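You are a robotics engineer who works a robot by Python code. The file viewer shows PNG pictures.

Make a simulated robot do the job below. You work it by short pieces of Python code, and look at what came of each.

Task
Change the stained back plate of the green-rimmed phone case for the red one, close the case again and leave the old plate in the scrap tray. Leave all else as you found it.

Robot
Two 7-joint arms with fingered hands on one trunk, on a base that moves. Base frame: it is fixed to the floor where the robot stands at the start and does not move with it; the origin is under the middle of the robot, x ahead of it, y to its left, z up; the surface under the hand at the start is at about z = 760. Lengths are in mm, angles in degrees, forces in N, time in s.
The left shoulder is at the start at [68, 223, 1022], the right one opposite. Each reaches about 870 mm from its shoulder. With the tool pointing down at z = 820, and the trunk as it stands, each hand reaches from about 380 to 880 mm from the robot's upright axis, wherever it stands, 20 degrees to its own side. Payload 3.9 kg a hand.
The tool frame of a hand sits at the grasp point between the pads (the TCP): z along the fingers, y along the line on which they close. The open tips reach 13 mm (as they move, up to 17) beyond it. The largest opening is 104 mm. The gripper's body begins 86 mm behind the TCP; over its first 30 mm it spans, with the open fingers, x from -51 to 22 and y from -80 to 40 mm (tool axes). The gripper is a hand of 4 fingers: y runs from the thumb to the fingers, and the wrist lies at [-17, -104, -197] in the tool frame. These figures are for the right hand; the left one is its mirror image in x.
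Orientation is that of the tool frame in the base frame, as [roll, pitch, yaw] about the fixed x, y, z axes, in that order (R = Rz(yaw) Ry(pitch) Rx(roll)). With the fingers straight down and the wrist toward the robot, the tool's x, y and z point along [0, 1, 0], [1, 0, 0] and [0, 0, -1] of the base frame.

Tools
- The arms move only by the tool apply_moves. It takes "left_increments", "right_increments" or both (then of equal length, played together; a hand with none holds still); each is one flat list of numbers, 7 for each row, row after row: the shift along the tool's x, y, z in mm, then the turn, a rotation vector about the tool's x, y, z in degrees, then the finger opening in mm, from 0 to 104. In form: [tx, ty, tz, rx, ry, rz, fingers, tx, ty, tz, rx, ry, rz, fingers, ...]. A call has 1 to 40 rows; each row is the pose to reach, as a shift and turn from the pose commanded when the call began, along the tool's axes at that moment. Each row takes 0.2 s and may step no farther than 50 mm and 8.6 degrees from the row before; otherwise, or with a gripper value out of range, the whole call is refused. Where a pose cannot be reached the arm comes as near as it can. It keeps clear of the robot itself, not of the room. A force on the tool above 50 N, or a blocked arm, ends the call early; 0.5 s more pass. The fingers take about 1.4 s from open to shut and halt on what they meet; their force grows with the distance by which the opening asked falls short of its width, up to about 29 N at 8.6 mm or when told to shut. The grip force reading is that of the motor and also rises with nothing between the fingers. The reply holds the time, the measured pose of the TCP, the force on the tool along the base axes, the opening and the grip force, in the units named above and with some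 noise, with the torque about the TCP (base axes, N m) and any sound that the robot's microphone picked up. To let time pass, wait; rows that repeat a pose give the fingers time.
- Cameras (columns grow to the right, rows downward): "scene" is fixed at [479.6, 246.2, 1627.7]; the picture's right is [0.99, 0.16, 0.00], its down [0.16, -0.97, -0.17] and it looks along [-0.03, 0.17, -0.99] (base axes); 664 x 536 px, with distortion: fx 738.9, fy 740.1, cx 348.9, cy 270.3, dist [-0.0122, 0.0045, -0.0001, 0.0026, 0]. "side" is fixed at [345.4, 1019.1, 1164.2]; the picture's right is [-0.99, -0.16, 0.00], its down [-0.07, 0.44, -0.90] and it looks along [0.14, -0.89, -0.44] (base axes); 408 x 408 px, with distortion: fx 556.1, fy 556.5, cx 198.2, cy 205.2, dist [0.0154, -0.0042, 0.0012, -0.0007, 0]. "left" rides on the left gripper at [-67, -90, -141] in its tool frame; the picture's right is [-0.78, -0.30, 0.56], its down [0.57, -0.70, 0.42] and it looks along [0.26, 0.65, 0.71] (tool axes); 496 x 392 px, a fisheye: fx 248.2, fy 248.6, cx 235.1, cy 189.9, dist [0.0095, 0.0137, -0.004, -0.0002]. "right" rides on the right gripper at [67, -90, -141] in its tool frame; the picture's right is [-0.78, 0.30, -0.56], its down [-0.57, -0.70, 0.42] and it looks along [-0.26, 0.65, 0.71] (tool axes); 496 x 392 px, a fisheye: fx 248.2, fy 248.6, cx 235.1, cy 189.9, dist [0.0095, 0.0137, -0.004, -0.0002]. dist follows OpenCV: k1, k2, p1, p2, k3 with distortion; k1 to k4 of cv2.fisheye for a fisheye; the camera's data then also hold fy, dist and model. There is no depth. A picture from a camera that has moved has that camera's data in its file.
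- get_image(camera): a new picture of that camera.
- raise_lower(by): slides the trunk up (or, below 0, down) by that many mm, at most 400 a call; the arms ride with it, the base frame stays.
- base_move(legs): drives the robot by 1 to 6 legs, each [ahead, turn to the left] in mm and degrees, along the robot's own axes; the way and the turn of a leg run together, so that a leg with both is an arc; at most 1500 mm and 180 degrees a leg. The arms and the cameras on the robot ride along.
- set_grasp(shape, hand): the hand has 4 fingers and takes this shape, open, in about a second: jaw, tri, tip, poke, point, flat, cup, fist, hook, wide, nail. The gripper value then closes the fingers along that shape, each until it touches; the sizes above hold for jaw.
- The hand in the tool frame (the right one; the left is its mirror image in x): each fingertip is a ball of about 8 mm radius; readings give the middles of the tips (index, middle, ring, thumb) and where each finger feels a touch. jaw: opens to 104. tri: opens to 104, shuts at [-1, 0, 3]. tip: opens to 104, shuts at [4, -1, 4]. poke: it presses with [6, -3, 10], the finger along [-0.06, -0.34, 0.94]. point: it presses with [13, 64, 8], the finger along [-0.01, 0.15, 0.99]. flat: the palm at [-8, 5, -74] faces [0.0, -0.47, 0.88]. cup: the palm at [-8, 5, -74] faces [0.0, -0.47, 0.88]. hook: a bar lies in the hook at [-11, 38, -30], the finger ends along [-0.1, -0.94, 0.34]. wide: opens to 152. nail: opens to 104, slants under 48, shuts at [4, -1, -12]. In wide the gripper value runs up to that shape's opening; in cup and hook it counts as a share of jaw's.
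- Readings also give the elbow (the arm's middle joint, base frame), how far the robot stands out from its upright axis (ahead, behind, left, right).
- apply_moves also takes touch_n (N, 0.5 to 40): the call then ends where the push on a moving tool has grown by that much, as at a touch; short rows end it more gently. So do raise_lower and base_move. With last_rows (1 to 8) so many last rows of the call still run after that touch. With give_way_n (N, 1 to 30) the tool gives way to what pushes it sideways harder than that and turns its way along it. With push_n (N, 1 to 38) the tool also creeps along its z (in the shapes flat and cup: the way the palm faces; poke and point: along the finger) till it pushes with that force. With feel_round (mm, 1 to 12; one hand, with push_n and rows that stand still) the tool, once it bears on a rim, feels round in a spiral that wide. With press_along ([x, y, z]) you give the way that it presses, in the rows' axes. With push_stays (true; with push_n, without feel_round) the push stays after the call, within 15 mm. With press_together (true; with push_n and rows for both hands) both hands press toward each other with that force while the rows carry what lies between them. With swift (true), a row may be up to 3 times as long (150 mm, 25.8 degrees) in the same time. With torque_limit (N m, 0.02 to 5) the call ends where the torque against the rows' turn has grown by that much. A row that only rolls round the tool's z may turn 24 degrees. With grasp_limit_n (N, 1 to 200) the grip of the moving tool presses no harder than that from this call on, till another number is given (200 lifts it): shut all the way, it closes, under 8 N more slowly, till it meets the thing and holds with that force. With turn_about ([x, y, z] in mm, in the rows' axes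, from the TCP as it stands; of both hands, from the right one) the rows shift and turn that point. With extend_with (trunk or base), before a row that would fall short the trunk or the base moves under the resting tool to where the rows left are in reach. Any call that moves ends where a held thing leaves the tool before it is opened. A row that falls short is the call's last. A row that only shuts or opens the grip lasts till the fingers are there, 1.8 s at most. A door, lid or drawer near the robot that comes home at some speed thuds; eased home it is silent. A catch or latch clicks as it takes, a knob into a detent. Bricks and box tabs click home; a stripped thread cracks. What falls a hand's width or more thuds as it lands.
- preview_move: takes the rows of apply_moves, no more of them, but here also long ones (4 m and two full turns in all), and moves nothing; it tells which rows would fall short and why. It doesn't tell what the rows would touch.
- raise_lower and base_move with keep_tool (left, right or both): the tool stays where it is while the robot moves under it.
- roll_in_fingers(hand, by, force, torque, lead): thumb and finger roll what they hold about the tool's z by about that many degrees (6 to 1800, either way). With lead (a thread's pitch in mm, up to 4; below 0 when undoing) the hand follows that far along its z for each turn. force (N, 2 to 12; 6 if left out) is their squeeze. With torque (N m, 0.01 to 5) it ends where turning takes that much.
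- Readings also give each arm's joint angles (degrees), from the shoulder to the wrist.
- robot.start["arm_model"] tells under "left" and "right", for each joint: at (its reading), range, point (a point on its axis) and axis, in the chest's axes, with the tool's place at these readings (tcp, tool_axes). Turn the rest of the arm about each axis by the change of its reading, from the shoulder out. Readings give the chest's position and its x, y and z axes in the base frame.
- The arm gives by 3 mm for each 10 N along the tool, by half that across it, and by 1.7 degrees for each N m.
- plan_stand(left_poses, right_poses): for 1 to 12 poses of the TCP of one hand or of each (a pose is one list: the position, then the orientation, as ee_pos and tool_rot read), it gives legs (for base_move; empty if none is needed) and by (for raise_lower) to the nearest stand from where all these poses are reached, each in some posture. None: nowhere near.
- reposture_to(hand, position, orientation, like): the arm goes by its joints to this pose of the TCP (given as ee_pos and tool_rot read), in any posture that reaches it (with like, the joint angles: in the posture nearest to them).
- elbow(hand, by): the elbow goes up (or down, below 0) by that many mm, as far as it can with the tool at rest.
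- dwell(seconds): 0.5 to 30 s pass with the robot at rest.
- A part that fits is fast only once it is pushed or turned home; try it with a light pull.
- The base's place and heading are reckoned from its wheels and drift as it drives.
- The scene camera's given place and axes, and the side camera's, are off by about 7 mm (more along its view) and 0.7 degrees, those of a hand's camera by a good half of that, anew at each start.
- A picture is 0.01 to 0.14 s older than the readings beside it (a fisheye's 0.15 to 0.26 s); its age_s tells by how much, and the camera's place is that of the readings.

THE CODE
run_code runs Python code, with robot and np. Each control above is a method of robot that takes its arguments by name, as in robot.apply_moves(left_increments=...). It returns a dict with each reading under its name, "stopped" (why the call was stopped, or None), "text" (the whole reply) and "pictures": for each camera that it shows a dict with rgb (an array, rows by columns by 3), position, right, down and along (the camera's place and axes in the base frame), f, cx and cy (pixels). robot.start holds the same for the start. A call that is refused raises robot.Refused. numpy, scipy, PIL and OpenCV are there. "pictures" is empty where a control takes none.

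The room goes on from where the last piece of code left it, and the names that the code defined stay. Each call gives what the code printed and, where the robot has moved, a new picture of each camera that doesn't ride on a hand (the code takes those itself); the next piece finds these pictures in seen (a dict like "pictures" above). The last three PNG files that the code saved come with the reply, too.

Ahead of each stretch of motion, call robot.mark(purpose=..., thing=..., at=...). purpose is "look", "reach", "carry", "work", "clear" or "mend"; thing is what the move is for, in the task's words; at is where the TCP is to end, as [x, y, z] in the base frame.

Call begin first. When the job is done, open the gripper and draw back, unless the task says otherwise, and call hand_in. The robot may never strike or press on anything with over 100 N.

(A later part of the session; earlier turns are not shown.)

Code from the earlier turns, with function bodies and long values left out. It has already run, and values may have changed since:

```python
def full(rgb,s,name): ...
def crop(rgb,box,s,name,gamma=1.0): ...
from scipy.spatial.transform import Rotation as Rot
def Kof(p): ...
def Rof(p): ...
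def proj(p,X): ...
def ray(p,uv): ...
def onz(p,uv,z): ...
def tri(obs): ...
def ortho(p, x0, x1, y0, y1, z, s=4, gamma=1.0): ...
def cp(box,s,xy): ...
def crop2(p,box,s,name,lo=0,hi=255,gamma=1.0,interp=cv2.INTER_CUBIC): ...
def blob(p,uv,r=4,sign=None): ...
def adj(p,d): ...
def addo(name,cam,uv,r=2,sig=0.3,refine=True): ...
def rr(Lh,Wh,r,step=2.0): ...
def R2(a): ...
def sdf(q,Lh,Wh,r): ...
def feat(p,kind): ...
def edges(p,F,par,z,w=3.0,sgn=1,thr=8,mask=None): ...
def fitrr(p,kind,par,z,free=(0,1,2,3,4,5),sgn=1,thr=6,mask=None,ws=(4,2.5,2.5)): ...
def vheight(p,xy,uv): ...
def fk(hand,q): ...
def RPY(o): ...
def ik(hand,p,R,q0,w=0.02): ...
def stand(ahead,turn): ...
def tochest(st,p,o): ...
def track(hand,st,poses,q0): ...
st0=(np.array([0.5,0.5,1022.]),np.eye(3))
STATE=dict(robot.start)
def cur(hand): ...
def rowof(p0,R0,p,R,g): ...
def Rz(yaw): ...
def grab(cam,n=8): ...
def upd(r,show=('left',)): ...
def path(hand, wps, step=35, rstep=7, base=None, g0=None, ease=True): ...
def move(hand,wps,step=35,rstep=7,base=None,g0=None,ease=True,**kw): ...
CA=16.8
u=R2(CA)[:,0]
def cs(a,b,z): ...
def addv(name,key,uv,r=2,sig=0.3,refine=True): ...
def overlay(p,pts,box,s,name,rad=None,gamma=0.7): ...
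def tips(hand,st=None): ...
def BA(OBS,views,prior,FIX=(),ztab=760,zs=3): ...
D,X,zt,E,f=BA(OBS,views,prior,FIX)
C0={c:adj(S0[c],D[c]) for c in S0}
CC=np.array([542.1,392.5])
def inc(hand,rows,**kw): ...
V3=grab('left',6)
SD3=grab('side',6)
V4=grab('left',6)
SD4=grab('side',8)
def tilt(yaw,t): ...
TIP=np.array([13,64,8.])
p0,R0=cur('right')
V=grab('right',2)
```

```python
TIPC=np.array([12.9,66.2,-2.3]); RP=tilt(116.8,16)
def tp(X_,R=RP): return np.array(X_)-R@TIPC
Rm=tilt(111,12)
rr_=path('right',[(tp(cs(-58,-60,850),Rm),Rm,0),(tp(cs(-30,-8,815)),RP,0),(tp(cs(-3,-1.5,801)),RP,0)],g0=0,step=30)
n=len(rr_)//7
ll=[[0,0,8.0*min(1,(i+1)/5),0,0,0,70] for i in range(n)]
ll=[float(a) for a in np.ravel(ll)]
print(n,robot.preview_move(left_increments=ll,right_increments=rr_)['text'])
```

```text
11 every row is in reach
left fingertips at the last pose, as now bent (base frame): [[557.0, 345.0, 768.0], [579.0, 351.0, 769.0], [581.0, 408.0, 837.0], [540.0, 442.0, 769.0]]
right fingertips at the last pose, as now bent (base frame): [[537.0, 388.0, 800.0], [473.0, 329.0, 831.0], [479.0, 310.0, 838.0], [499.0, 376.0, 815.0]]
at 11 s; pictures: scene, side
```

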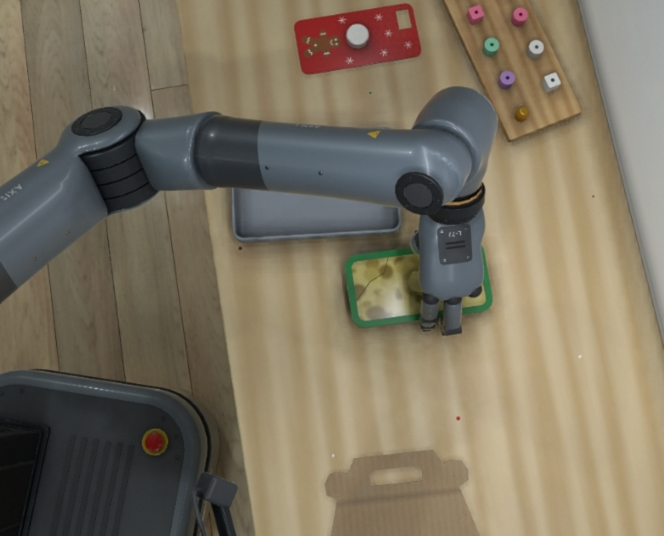

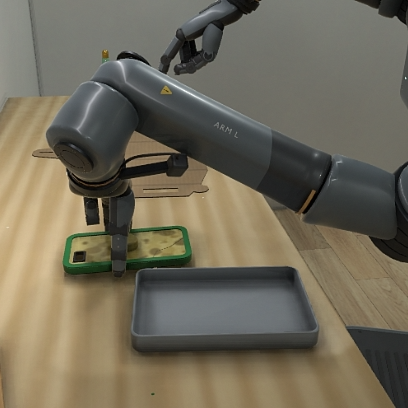

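```python
upd(robot.apply_moves(left_increments=ll,right_increments=rr_),('left','right'))
print(tips('right'))
V5=grab('left',6); overlay(adj(V5,D['left']),tips('right')[:1],(150,110,450,370),4,'a.png',8)
SD5=grab('side',6); overlay(adj(SD5,D['side']),tips('right')[:1],(55,150,255,295),6,'b.png',8)
V=grab('right',4); full(V['rgb'],2,'c.png')
```

```text
time: 14.2
left_ee_pos: [552.8, 397.8, 773.5]
left_tool_rot: [179.9, 0.0, 16.8]
left_contact_force: [-0.8, 0.3, -0.7]
left_wrist_torque: [-0.01, -0.03, -0.02]
left_grip_width: 89.5
left_grip_force: 19.5
left_shape: tri
left_fingertips: [[-11.3, 50.3, 4.6], [11.0, 50.9, 3.4], [30.5, -4.3, -63.7], [0.4, -46.8, 3.9]]
left_touch: [[-11.2, 44.3, 0.2], [10.5, 44.5, 3.2], -, [0.4, -40.9, -0.3]]
left_joint angles: [24.2, 55.8, 0.4, 86.8, 90.5, -95.1, -60.5]
left_elbow: [197.9, 451.0, 891.1]
right_ee_pos: [491.5, 349.9, 781.6]
right_tool_rot: [164.3, -0.2, 116.7]
right_contact_force: [-0.7, 0.2, 0.2]
right_wrist_torque: [0.01, -0.02, 0.02]
right_grip_width: 0.1
right_grip_force: 0.1
right_shape: point
right_fingertips: [[13.3, 62.8, -1.1], [-11.1, -6.8, -56.4], [-29.3, -9.6, -60.5], [17.9, 29.1, -26.3]]
right_joint angles: [97.8, -7.2, -80.7, 59.7, -137.0, 59.8, -103.2]
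right_elbow: [338.3, -67.1, 1036.7]
left joints allow a turn about the tool's z of: [120.0, -70.0]
right joints allow a turn about the tool's z of: [0.0, -40.0]
[[539.3  388.76 799.7 ]
 [477.09 330.02 834.02]
 [481.87 312.04 837.14]
 [502.18 375.18 814.86]]
at 14 s; pictures: scene, side, a.png, b.png, c.png
```

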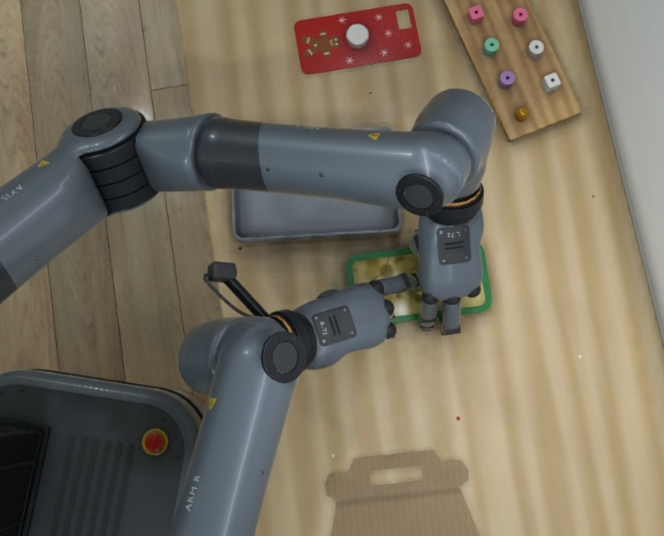

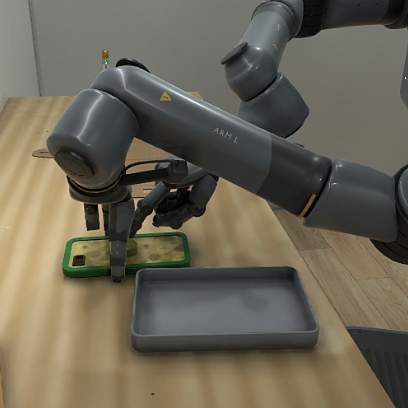

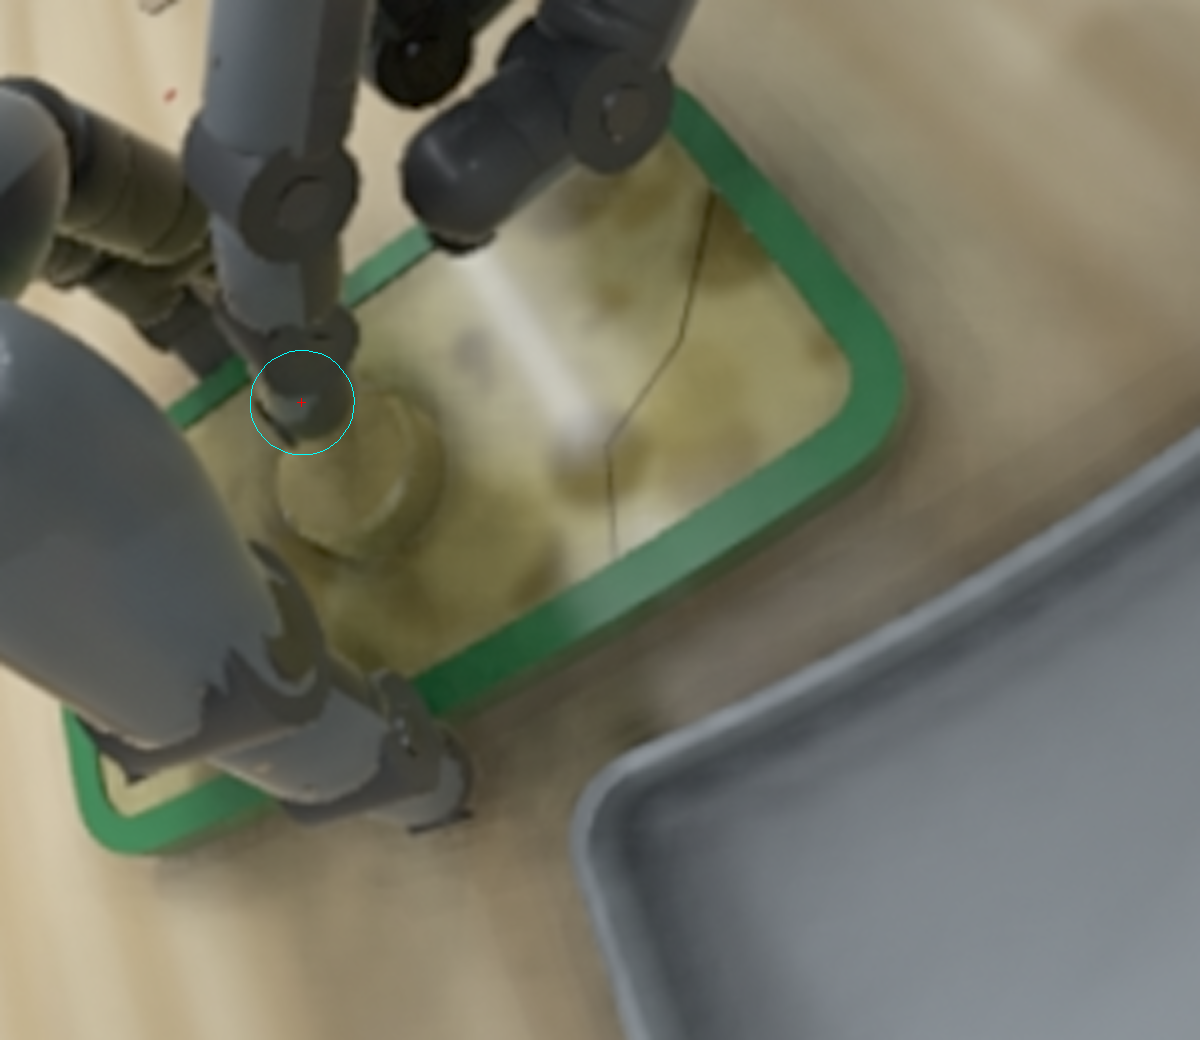

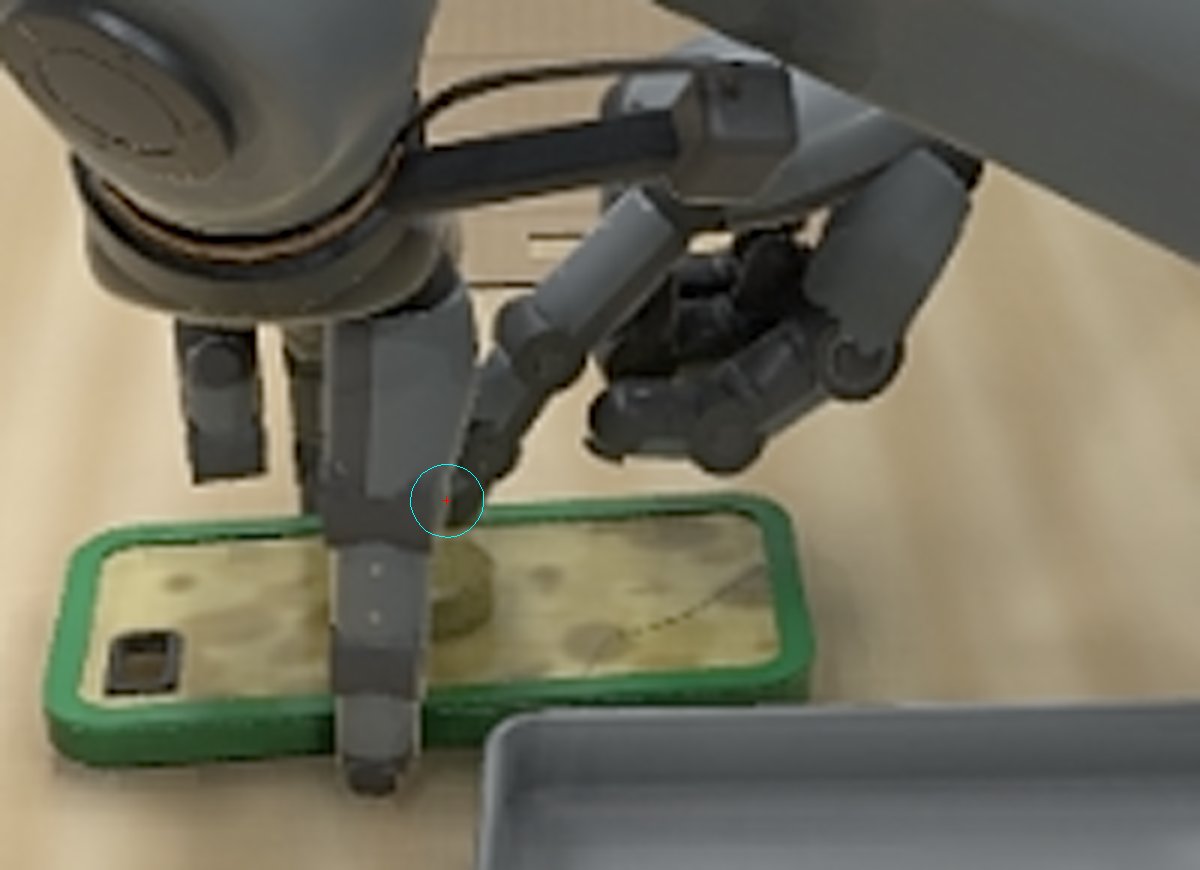

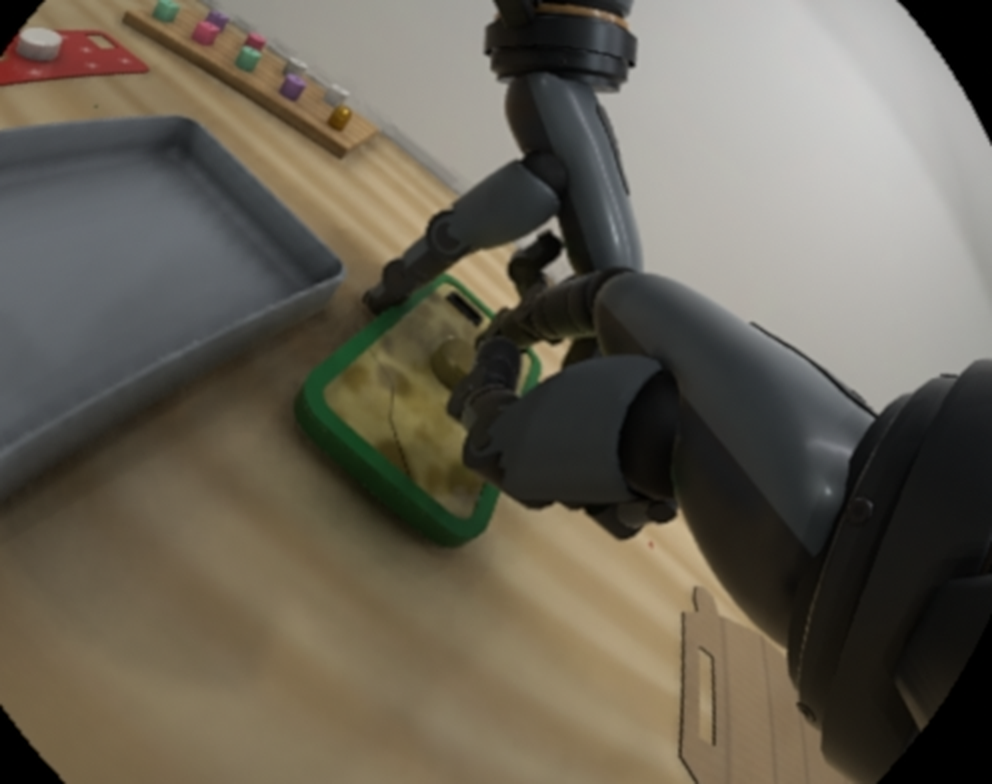

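```python
c5=adj(V5,D['left'])
K=onz(c5,cp((150,110),4,(340,472)),782)[0]; print(K, tri([(c5,cp((150,110),4,(307,395))),(adj(SD5,D['side']),cp((55,150),6,(455,495)))]))
p0,R0=cur('right'); t0=tips('right')[0]
d=np.r_[K[:2]-1.5*u-t0[:2],0]; print(d)
d=np.clip(d,-4,4)
robot.mark(purpose='work',thing='hold the stained plate down by its knob',at=[float(a) for a in p0+d+[0,0,-12]])
move('right',[(p0+d+[0,0,-6],R0,0),(p0+d+[0,0,-20],R0,0)],step=2.5,g0=0,ease=False,touch_n=10)
print(tips('right')[0],STATE['left_contact_force'],STATE['left_ee_pos'])
V6=grab('left',4); overlay(adj(V6,D['left']),tips('right')[:1],(150,110,450,370),4,'a.png',8)
```

```text
[544.25 392.76 782.  ] (array([537.3 , 388.83, 801.2 ]), [array([-0.1, -0. ]), array([0., 0.])])
[3.52 3.57 0.  ]
time: 17.0
right_ee_pos: [493.4, 353.6, 769.2]
right_tool_rot: [162.6, -0.4, 116.6]
right_contact_force: [-0.8, 1.0, 6.5]
right_wrist_torque: [0.24, -0.3, 0.03]
right_grip_width: 0.1
right_grip_force: 0.0
right_shape: point
right_fingertips: [[13.4, 63.7, 0.4], [-11.1, -6.8, -56.4], [-29.3, -9.6, -60.5], [17.9, 29.1, -26.3]]
right_touch: [[13.2, 63.2, 4.4], -, -, -]
right_joint angles: [96.9, -8.7, -82.4, 58.0, -139.5, 58.0, -100.9]
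right_elbow: [334.5, -61.9, 1029.9]
right joints allow a turn about the tool's z of: [0.0, -40.0]
stopped in row 9 (right hand): the force on the tool changed by as much as was asked; the commanded pose now lies on the row's line, as far along as the tool got
[541.92 392.74 787.96] [0.9, 1.4, 0.8] [552.8, 397.6, 773.2]
at 17 s; pictures: scene, side, a.png
```

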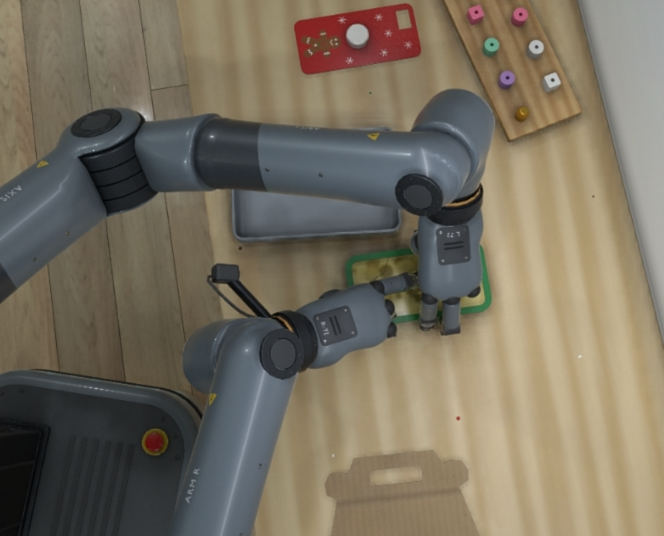

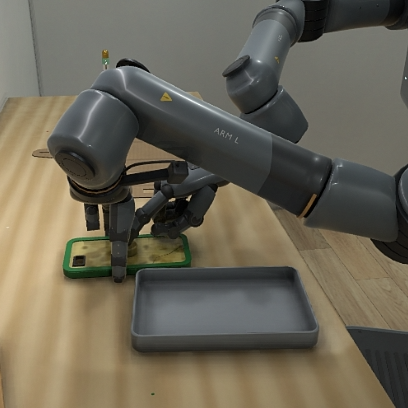

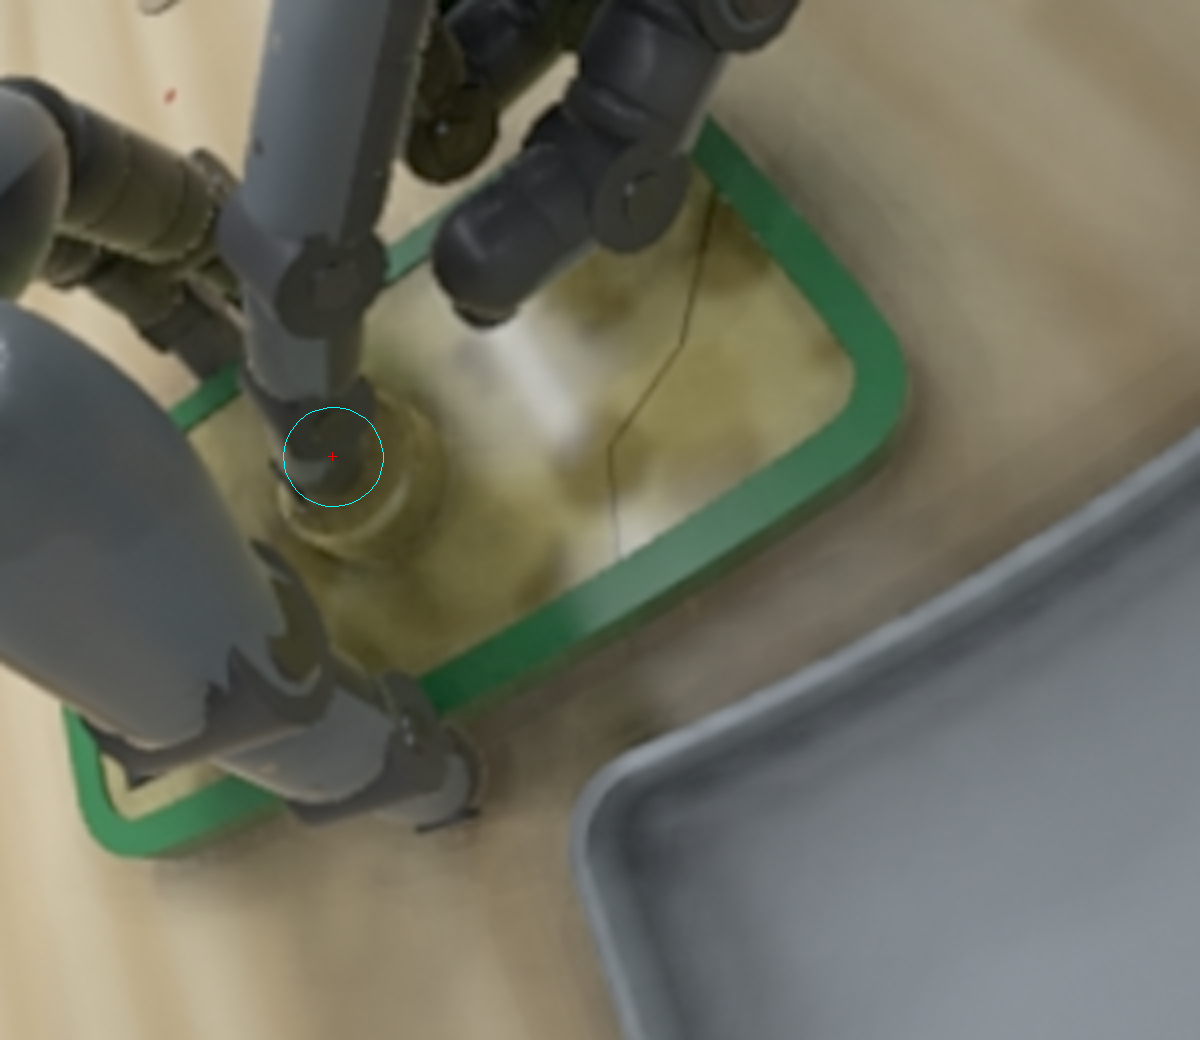

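```python
robot.mark(purpose='work',thing='pull the green rim off the phone case',at=[553,397,785])
p0,R0=cur('right')
dz=R0.T@np.array([0,0,-1.])
zs=[0.5,2,4,6,8,10,12]
ll=[float(a) for z in zs for a in [0,0,-z,0,0,0,70]]
rr_=[float(a) for k in [1.5,2.5,3,3,3,3,3] for a in list(dz*k)+[0,0,0,0]]
upd(robot.apply_moves(left_increments=ll,right_increments=rr_),('left','right'))
V7=grab('left',4); crop2(V7,(150,110,450,370),4,'a.png',gamma=0.7)
SD7=grab('side',6); crop2(SD7,(55,195,215,295),8,'b.png',gamma=0.7)
V=grab('right',4); crop2(V,(120,110,300,300),6,'c.png',gamma=0.7)
```

```text
time: 19.7
left_ee_pos: [552.6, 396.7, 784.3]
left_tool_rot: [179.8, 0.0, 16.8]
left_contact_force: [-0.8, 0.1, 0.1]
left_wrist_torque: [0.01, -0.02, -0.01]
left_grip_width: 91.7
left_grip_force: 19.8
left_shape: tri
left_fingertips: [[-11.3, 50.3, 4.6], [11.4, 49.7, 4.9], [30.5, -4.3, -63.7], [0.1, -48.0, 5.1]]
left_touch: [[-11.4, 44.6, 1.5], [10.8, 45.0, 4.4], -, [-0.3, -42.6, 1.1]]
left_joint angles: [24.8, 56.3, 0.8, 87.0, 91.1, -96.0, -59.8]
left_elbow: [199.1, 453.1, 898.8]
right_ee_pos: [493.8, 354.0, 768.8]
right_tool_rot: [162.5, -0.4, 116.6]
right_contact_force: [1.0, 0.4, 12.9]
right_wrist_torque: [0.39, -0.52, 0.0]
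right_grip_width: 0.1
right_grip_force: 0.1
right_shape: point
right_fingertips: [[13.4, 64.1, -1.9], [-11.1, -6.8, -56.4], [-29.3, -9.6, -60.5], [17.9, 29.1, -26.3]]
right_touch: [[12.5, 62.1, 3.7], -, -, -]
right_joint angles: [96.9, -9.0, -82.5, 57.6, -139.6, 57.8, -100.9]
right_elbow: [335.7, -59.9, 1029.3]
left joints allow a turn about the tool's z of: [120.0, -80.0]
right joints allow a turn about the tool's z of: [0.0, -40.0]
heard: pop
at 20 s; pictures: scene, side, a.png, b.png, c.png
```

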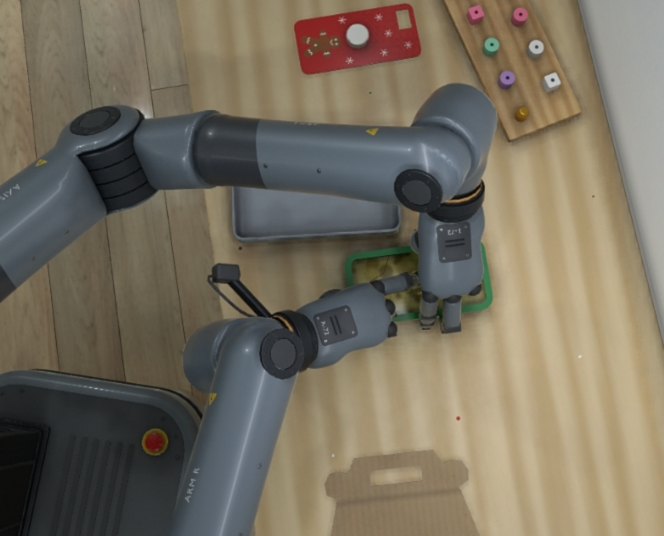

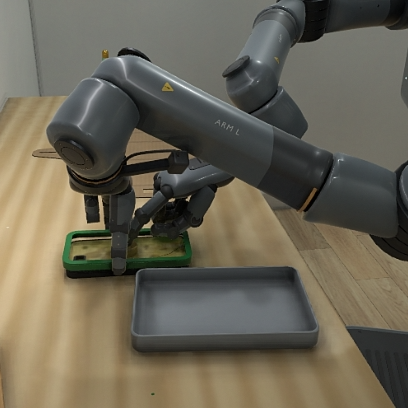

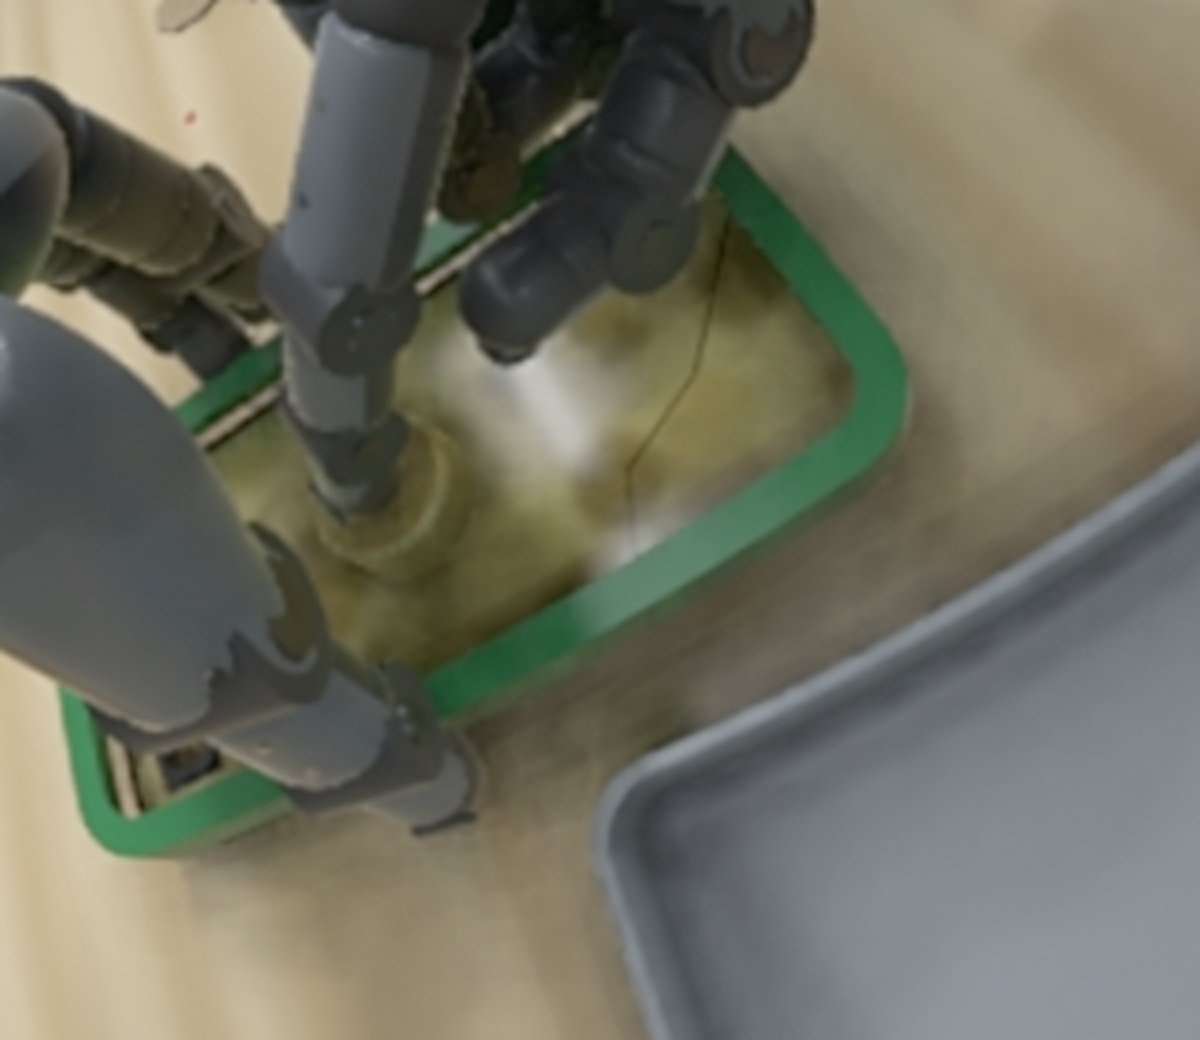

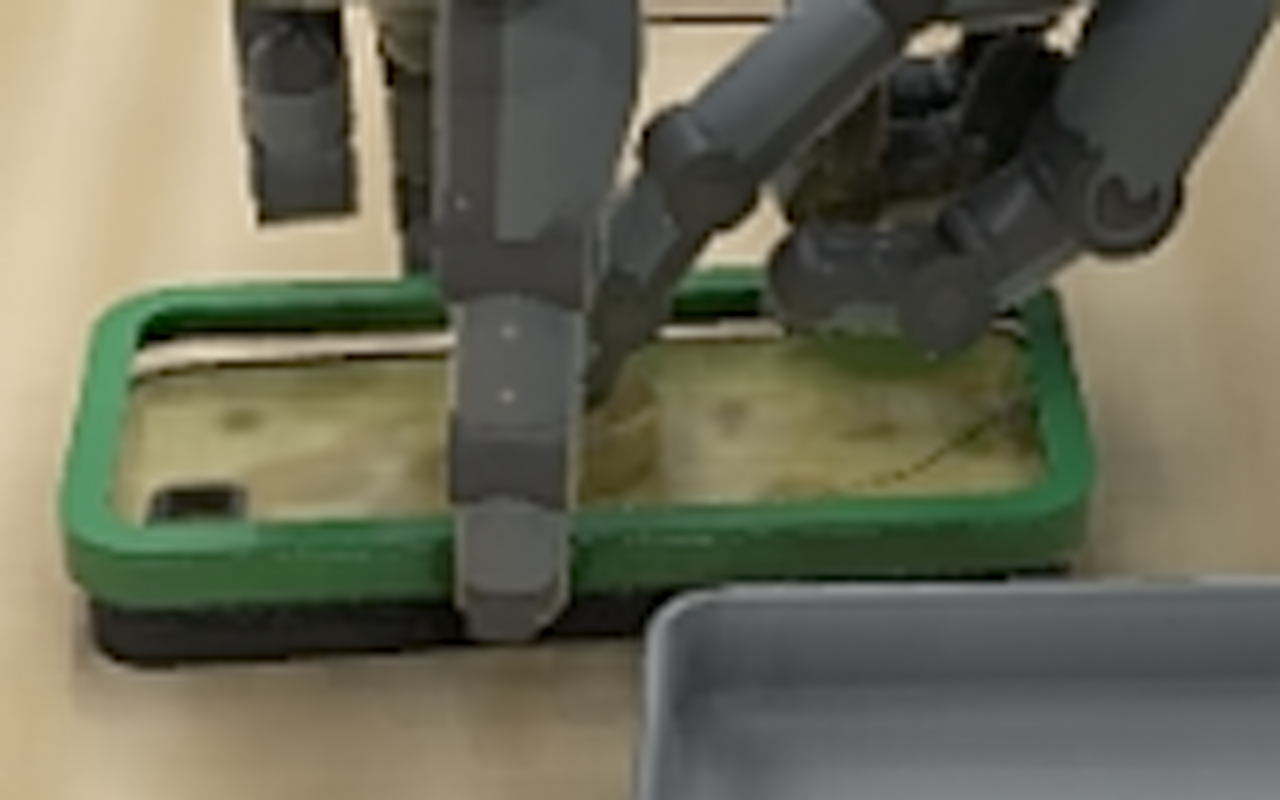

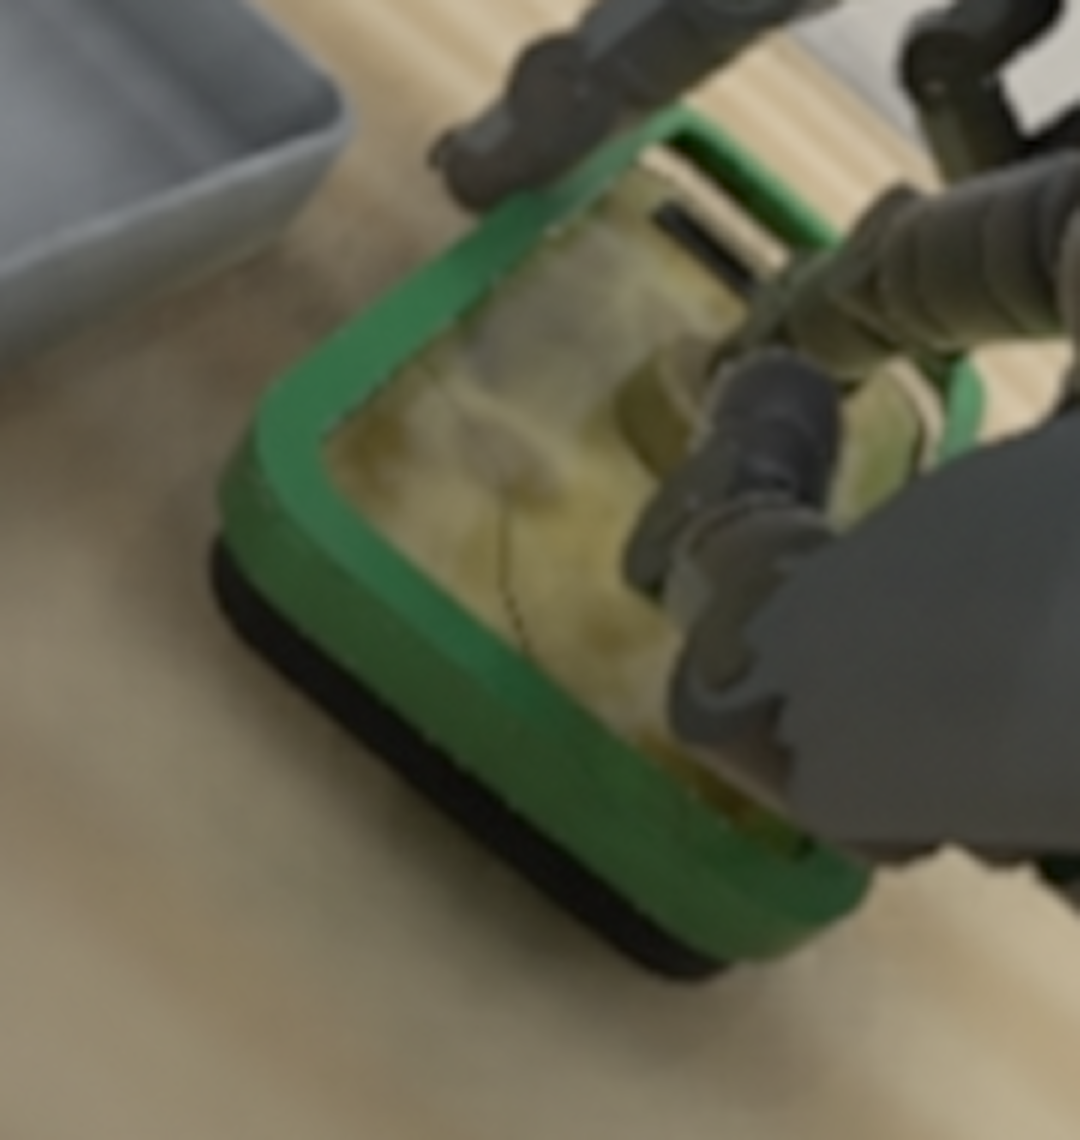

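```python
G_rim2=dict(STATE); 
robot.mark(purpose='clear',thing='knob of the stained plate',at=[470,100,931])
p0,R0=cur('right')
Rm=tilt(111,12)
move('right',[(p0+[0,0,12],R0,0),(tp(cs(-28,-8,822)),RP,0),(tp(cs(-60,-60,862),Rm),Rm,0),([470,100,931],Rz(90),0)],g0=0,step=30)
V8=grab('left',8); ST8=dict(STATE); crop2(V8,(150,110,450,370),4,'a.png',gamma=0.7)
```

```text
time: 22.4
right_ee_pos: [472.8, 101.6, 929.5]
right_tool_rot: [-178.7, 0.8, 90.0]
right_contact_force: [0.1, 0.1, 0.3]
right_wrist_torque: [-0.04, 0.01, -0.01]
right_grip_width: 0.1
right_grip_force: 0.0
right_shape: point
right_fingertips: [[13.2, 63.5, -0.2], [-11.1, -6.8, -56.4], [-29.3, -9.6, -60.5], [17.9, 29.1, -26.3]]
right_joint angles: [103.5, 35.7, -72.1, 97.8, -107.1, 89.4, -96.3]
right_elbow: [363.2, -256.3, 1141.1]
right joints allow a turn about the tool's z of: [90.0, -60.0]
at 22 s; pictures: scene, side, a.png
```

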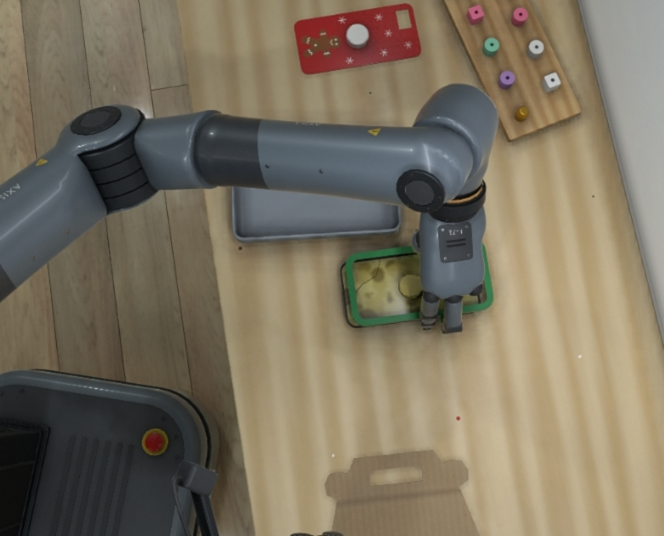

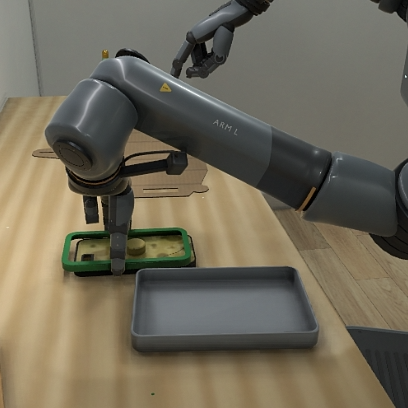

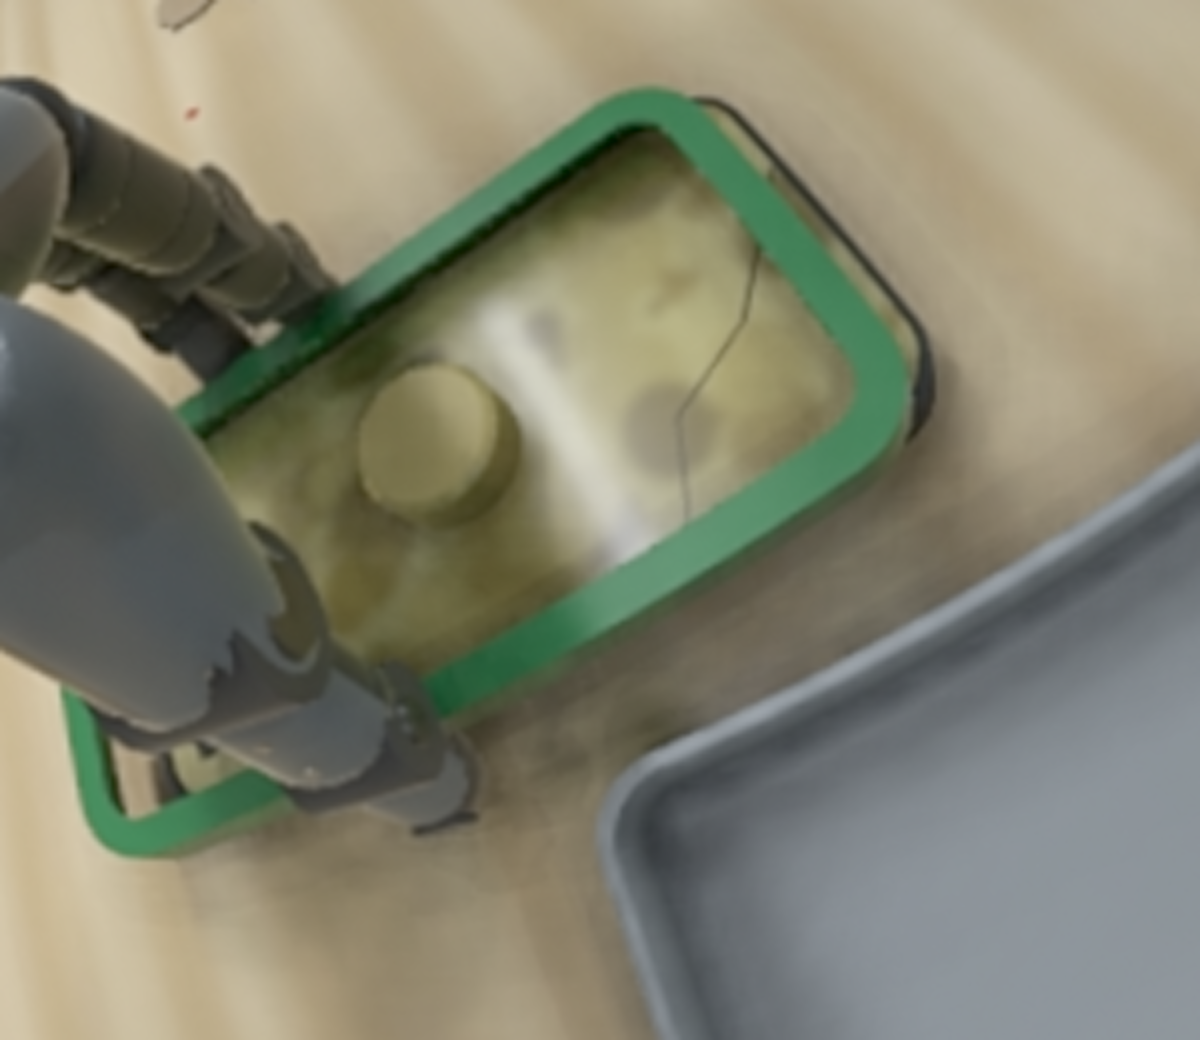

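```python
def tocs(X_): X_=np.atleast_2d(X_); return np.c_[(X_[:,:2]-CC)@R2(CA),X_[:,2]]
print(tocs(onz(C0['scene'],[(355,458),(433,450),(441,460),(460,460),(468,470)],761)))
print(tocs(onz(adj(V8,D['left']),cp((150,110),4,(428,440)),782)))
p0,R0=cur('left'); print(tocs(p0))
RIMP=cs(16,-119,772)
robot.mark(purpose='carry',thing='green rim',at=[float(a) for a in RIMP])
move('left',[(p0+[0,0,17],CA,70),(cs(13,-25,812),CA,70),(cs(16,-105,806),CA,70),(cs(16,-119,781),CA,70)],g0=70,step=22)
p0,R0=cur('left')
move('left',[(p0+[0,0,-11],R0,70)],g0=70,step=1.5,ease=False,touch_n=2.5)
V9=grab('left',6); crop2(V9,(150,110,496,392),3,'a.png',gamma=0.7)
SD9=grab('side',6); crop2(SD9,(55,185,215,295),8,'b.png',gamma=0.7)
```

```text
[[-102.09 -188.43  761.  ]
 [ -12.08 -192.21  761.  ]
 [  -4.81 -204.52  761.  ]
 [  16.74 -207.6   761.  ]
 [  23.93 -219.85  761.  ]]
[[-10.18  -0.45 782.  ]]
[[ 10.88   1.1  783.1 ]]
time: 25.2
left_ee_pos: [593.8, 282.8, 781.7]
left_tool_rot: [179.8, -0.3, 16.9]
left_contact_force: [-0.4, -0.4, 0.1]
left_wrist_torque: [0.0, -0.02, 0.0]
left_grip_width: 90.6
left_grip_force: 20.6
left_shape: tri
left_fingertips: [[-11.3, 50.3, 4.6], [11.4, 49.7, 4.9], [30.5, -4.3, -63.7], [1.1, -48.0, 4.0]]
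left_touch: [[-10.6, 43.8, 0.9], [11.4, 45.2, 4.7], -, [-0.2, -42.3, 1.5]]
left_joint angles: [32.4, 48.2, -9.7, 91.4, 83.9, -90.0, -48.5]
left_elbow: [241.4, 418.0, 883.8]
left joints allow a turn about the tool's z of: [130.0, -120.0]
time: 27.3
left_ee_pos: [594.3, 283.7, 773.5]
left_tool_rot: [179.7, -0.3, 16.8]
left_contact_force: [-0.4, 0.9, 2.0]
left_wrist_torque: [-0.1, -0.07, -0.04]
left_grip_width: 88.6
left_grip_force: 20.2
left_shape: tri
left_fingertips: [[-11.5, 49.4, 5.1], [11.4, 49.7, 4.9], [30.5, -4.3, -63.7], [0.3, -48.3, 3.8]]
left_touch: [[-10.7, 44.3, 0.9], [10.6, 46.2, 7.1], -, [0.4, -42.7, 1.2]]
left_joint angles: [31.6, 47.9, -9.8, 91.1, 83.6, -89.3, -49.3]
left_elbow: [235.9, 418.3, 880.5]
left joints allow a turn about the tool's z of: [130.0, -130.0]
at 27 s; pictures: scene, side, a.png, b.png
```

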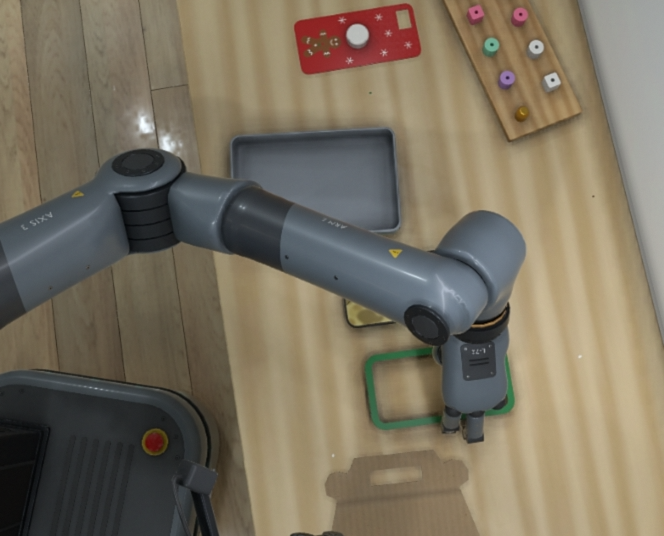

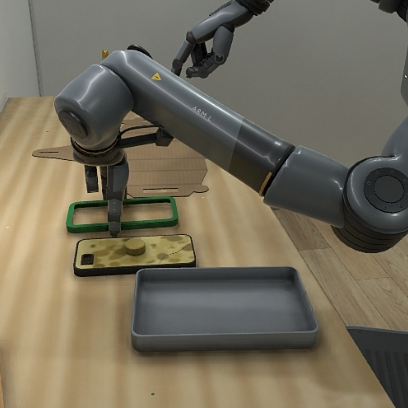

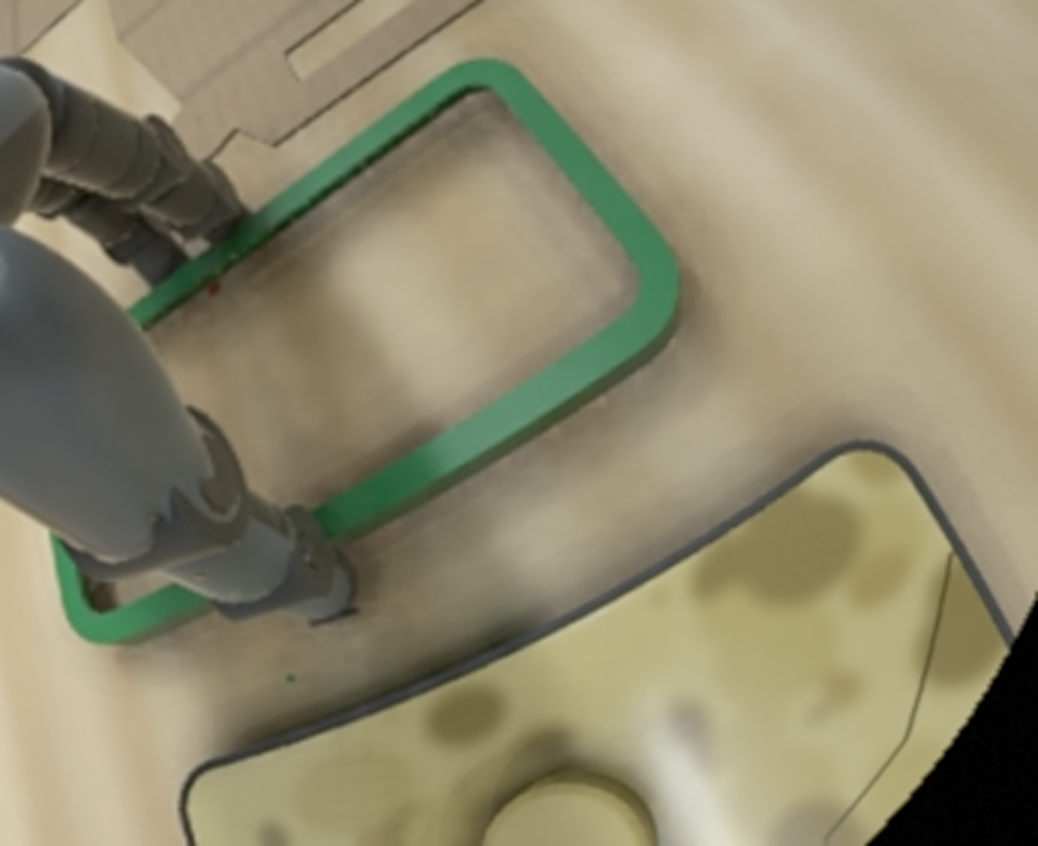

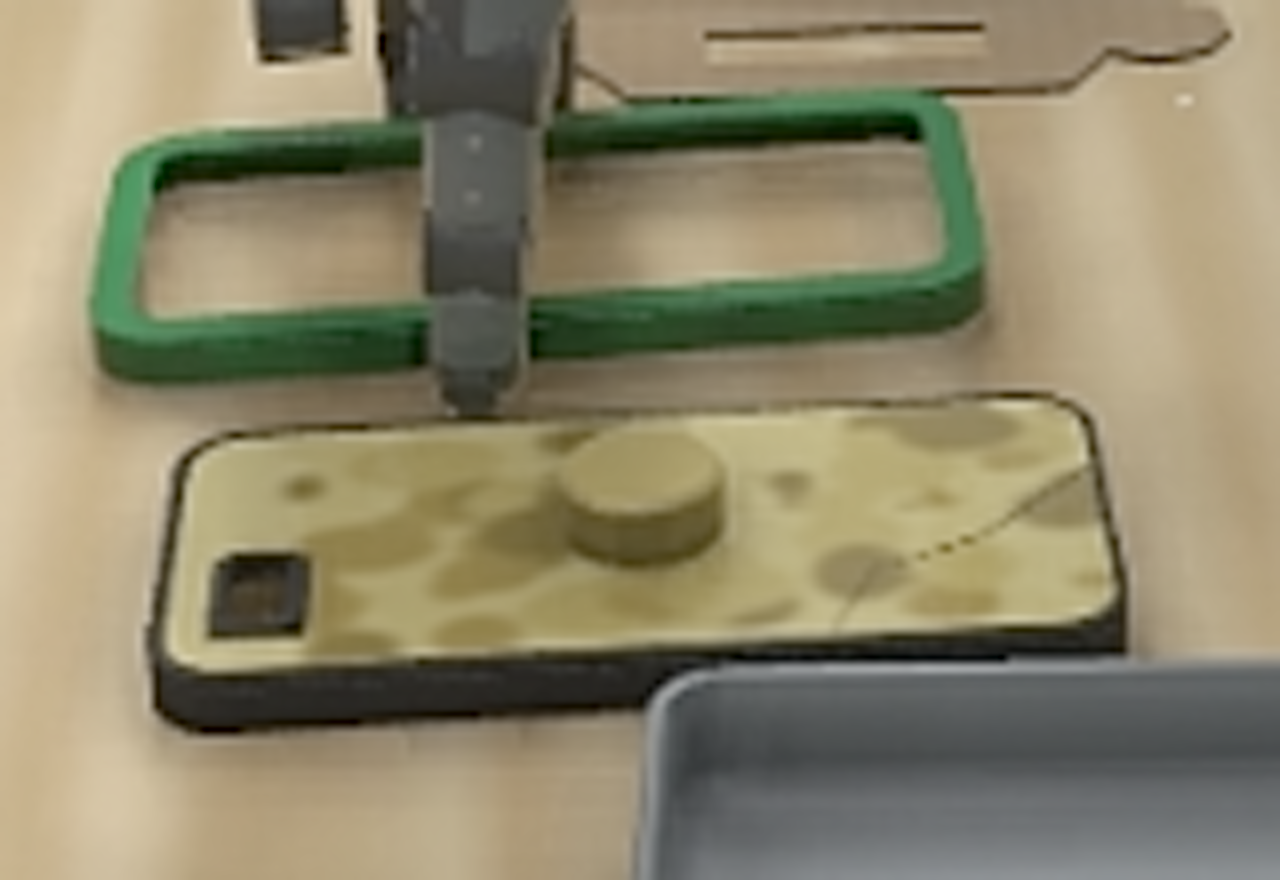

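```python
G_rim3=dict(STATE)
robot.mark(purpose='clear',thing='green rim',at=[594,284,800])
inc('left',[[0,0,-0.8,0,0,0,103]])
p0,R0=cur('left')
PY=72.0
robot.mark(purpose='reach',thing='knob of the stained plate',at=[float(a) for a in cs(-10.5,-0.5,784)])
move('left',[(p0+[0,0,24],CA,103),(cs(5,-70,822),38,80),(cs(-10.5,-0.5,806),PY,48)],g0=103,step=25)
V10=grab('left',8); ST10=dict(STATE); overlay(adj(V10,D['left']),tips('left')[[0,1,3]],(130,90,496,392),3,'a.png',8)
SC10=grab('scene',8); crop2(SC10,(320,220,530,450),4,'b.png',gamma=0.8)
SD10=grab('side',8); crop2(SD10,(55,185,215,295),8,'c.png',gamma=0.7)
```

```text
time: 29.0
left_ee_pos: [594.4, 283.8, 773.2]
left_tool_rot: [179.9, -0.3, 16.8]
left_contact_force: [0.2, -0.2, -0.3]
left_wrist_torque: [-0.01, 0.0, 0.01]
left_grip_width: 98.3
left_grip_force: 0.1
left_shape: tri
left_fingertips: [[-11.8, 57.4, 2.2], [11.1, 58.7, 4.5], [30.5, -6.3, -54.3], [0.1, -59.5, 1.0]]
left_joint angles: [31.7, 47.9, -10.0, 91.1, 83.5, -89.4, -49.2]
left_elbow: [235.9, 418.3, 880.5]
left joints allow a turn about the tool's z of: [130.0, -130.0]
time: 31.8
left_ee_pos: [532.7, 387.5, 805.1]
left_tool_rot: [179.8, 0.0, 72.0]
left_contact_force: [-0.2, 0.7, 0.2]
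left_wrist_torque: [0.01, -0.02, 0.0]
left_grip_width: 44.3
left_grip_force: 0.0
left_shape: tri
left_fingertips: [[-8.8, 28.5, 4.0], [11.5, 30.2, 4.4], [30.5, -6.3, -54.3], [-0.2, -29.8, 2.3]]
left_joint angles: [3.4, 54.9, 9.4, 117.6, 60.9, -78.6, 1.9]
left_elbow: [112.9, 462.7, 866.3]
left joints allow a turn about the tool's z of: [180.0, -80.0]
at 32 s; pictures: scene, side, a.png, b.png, c.png
```

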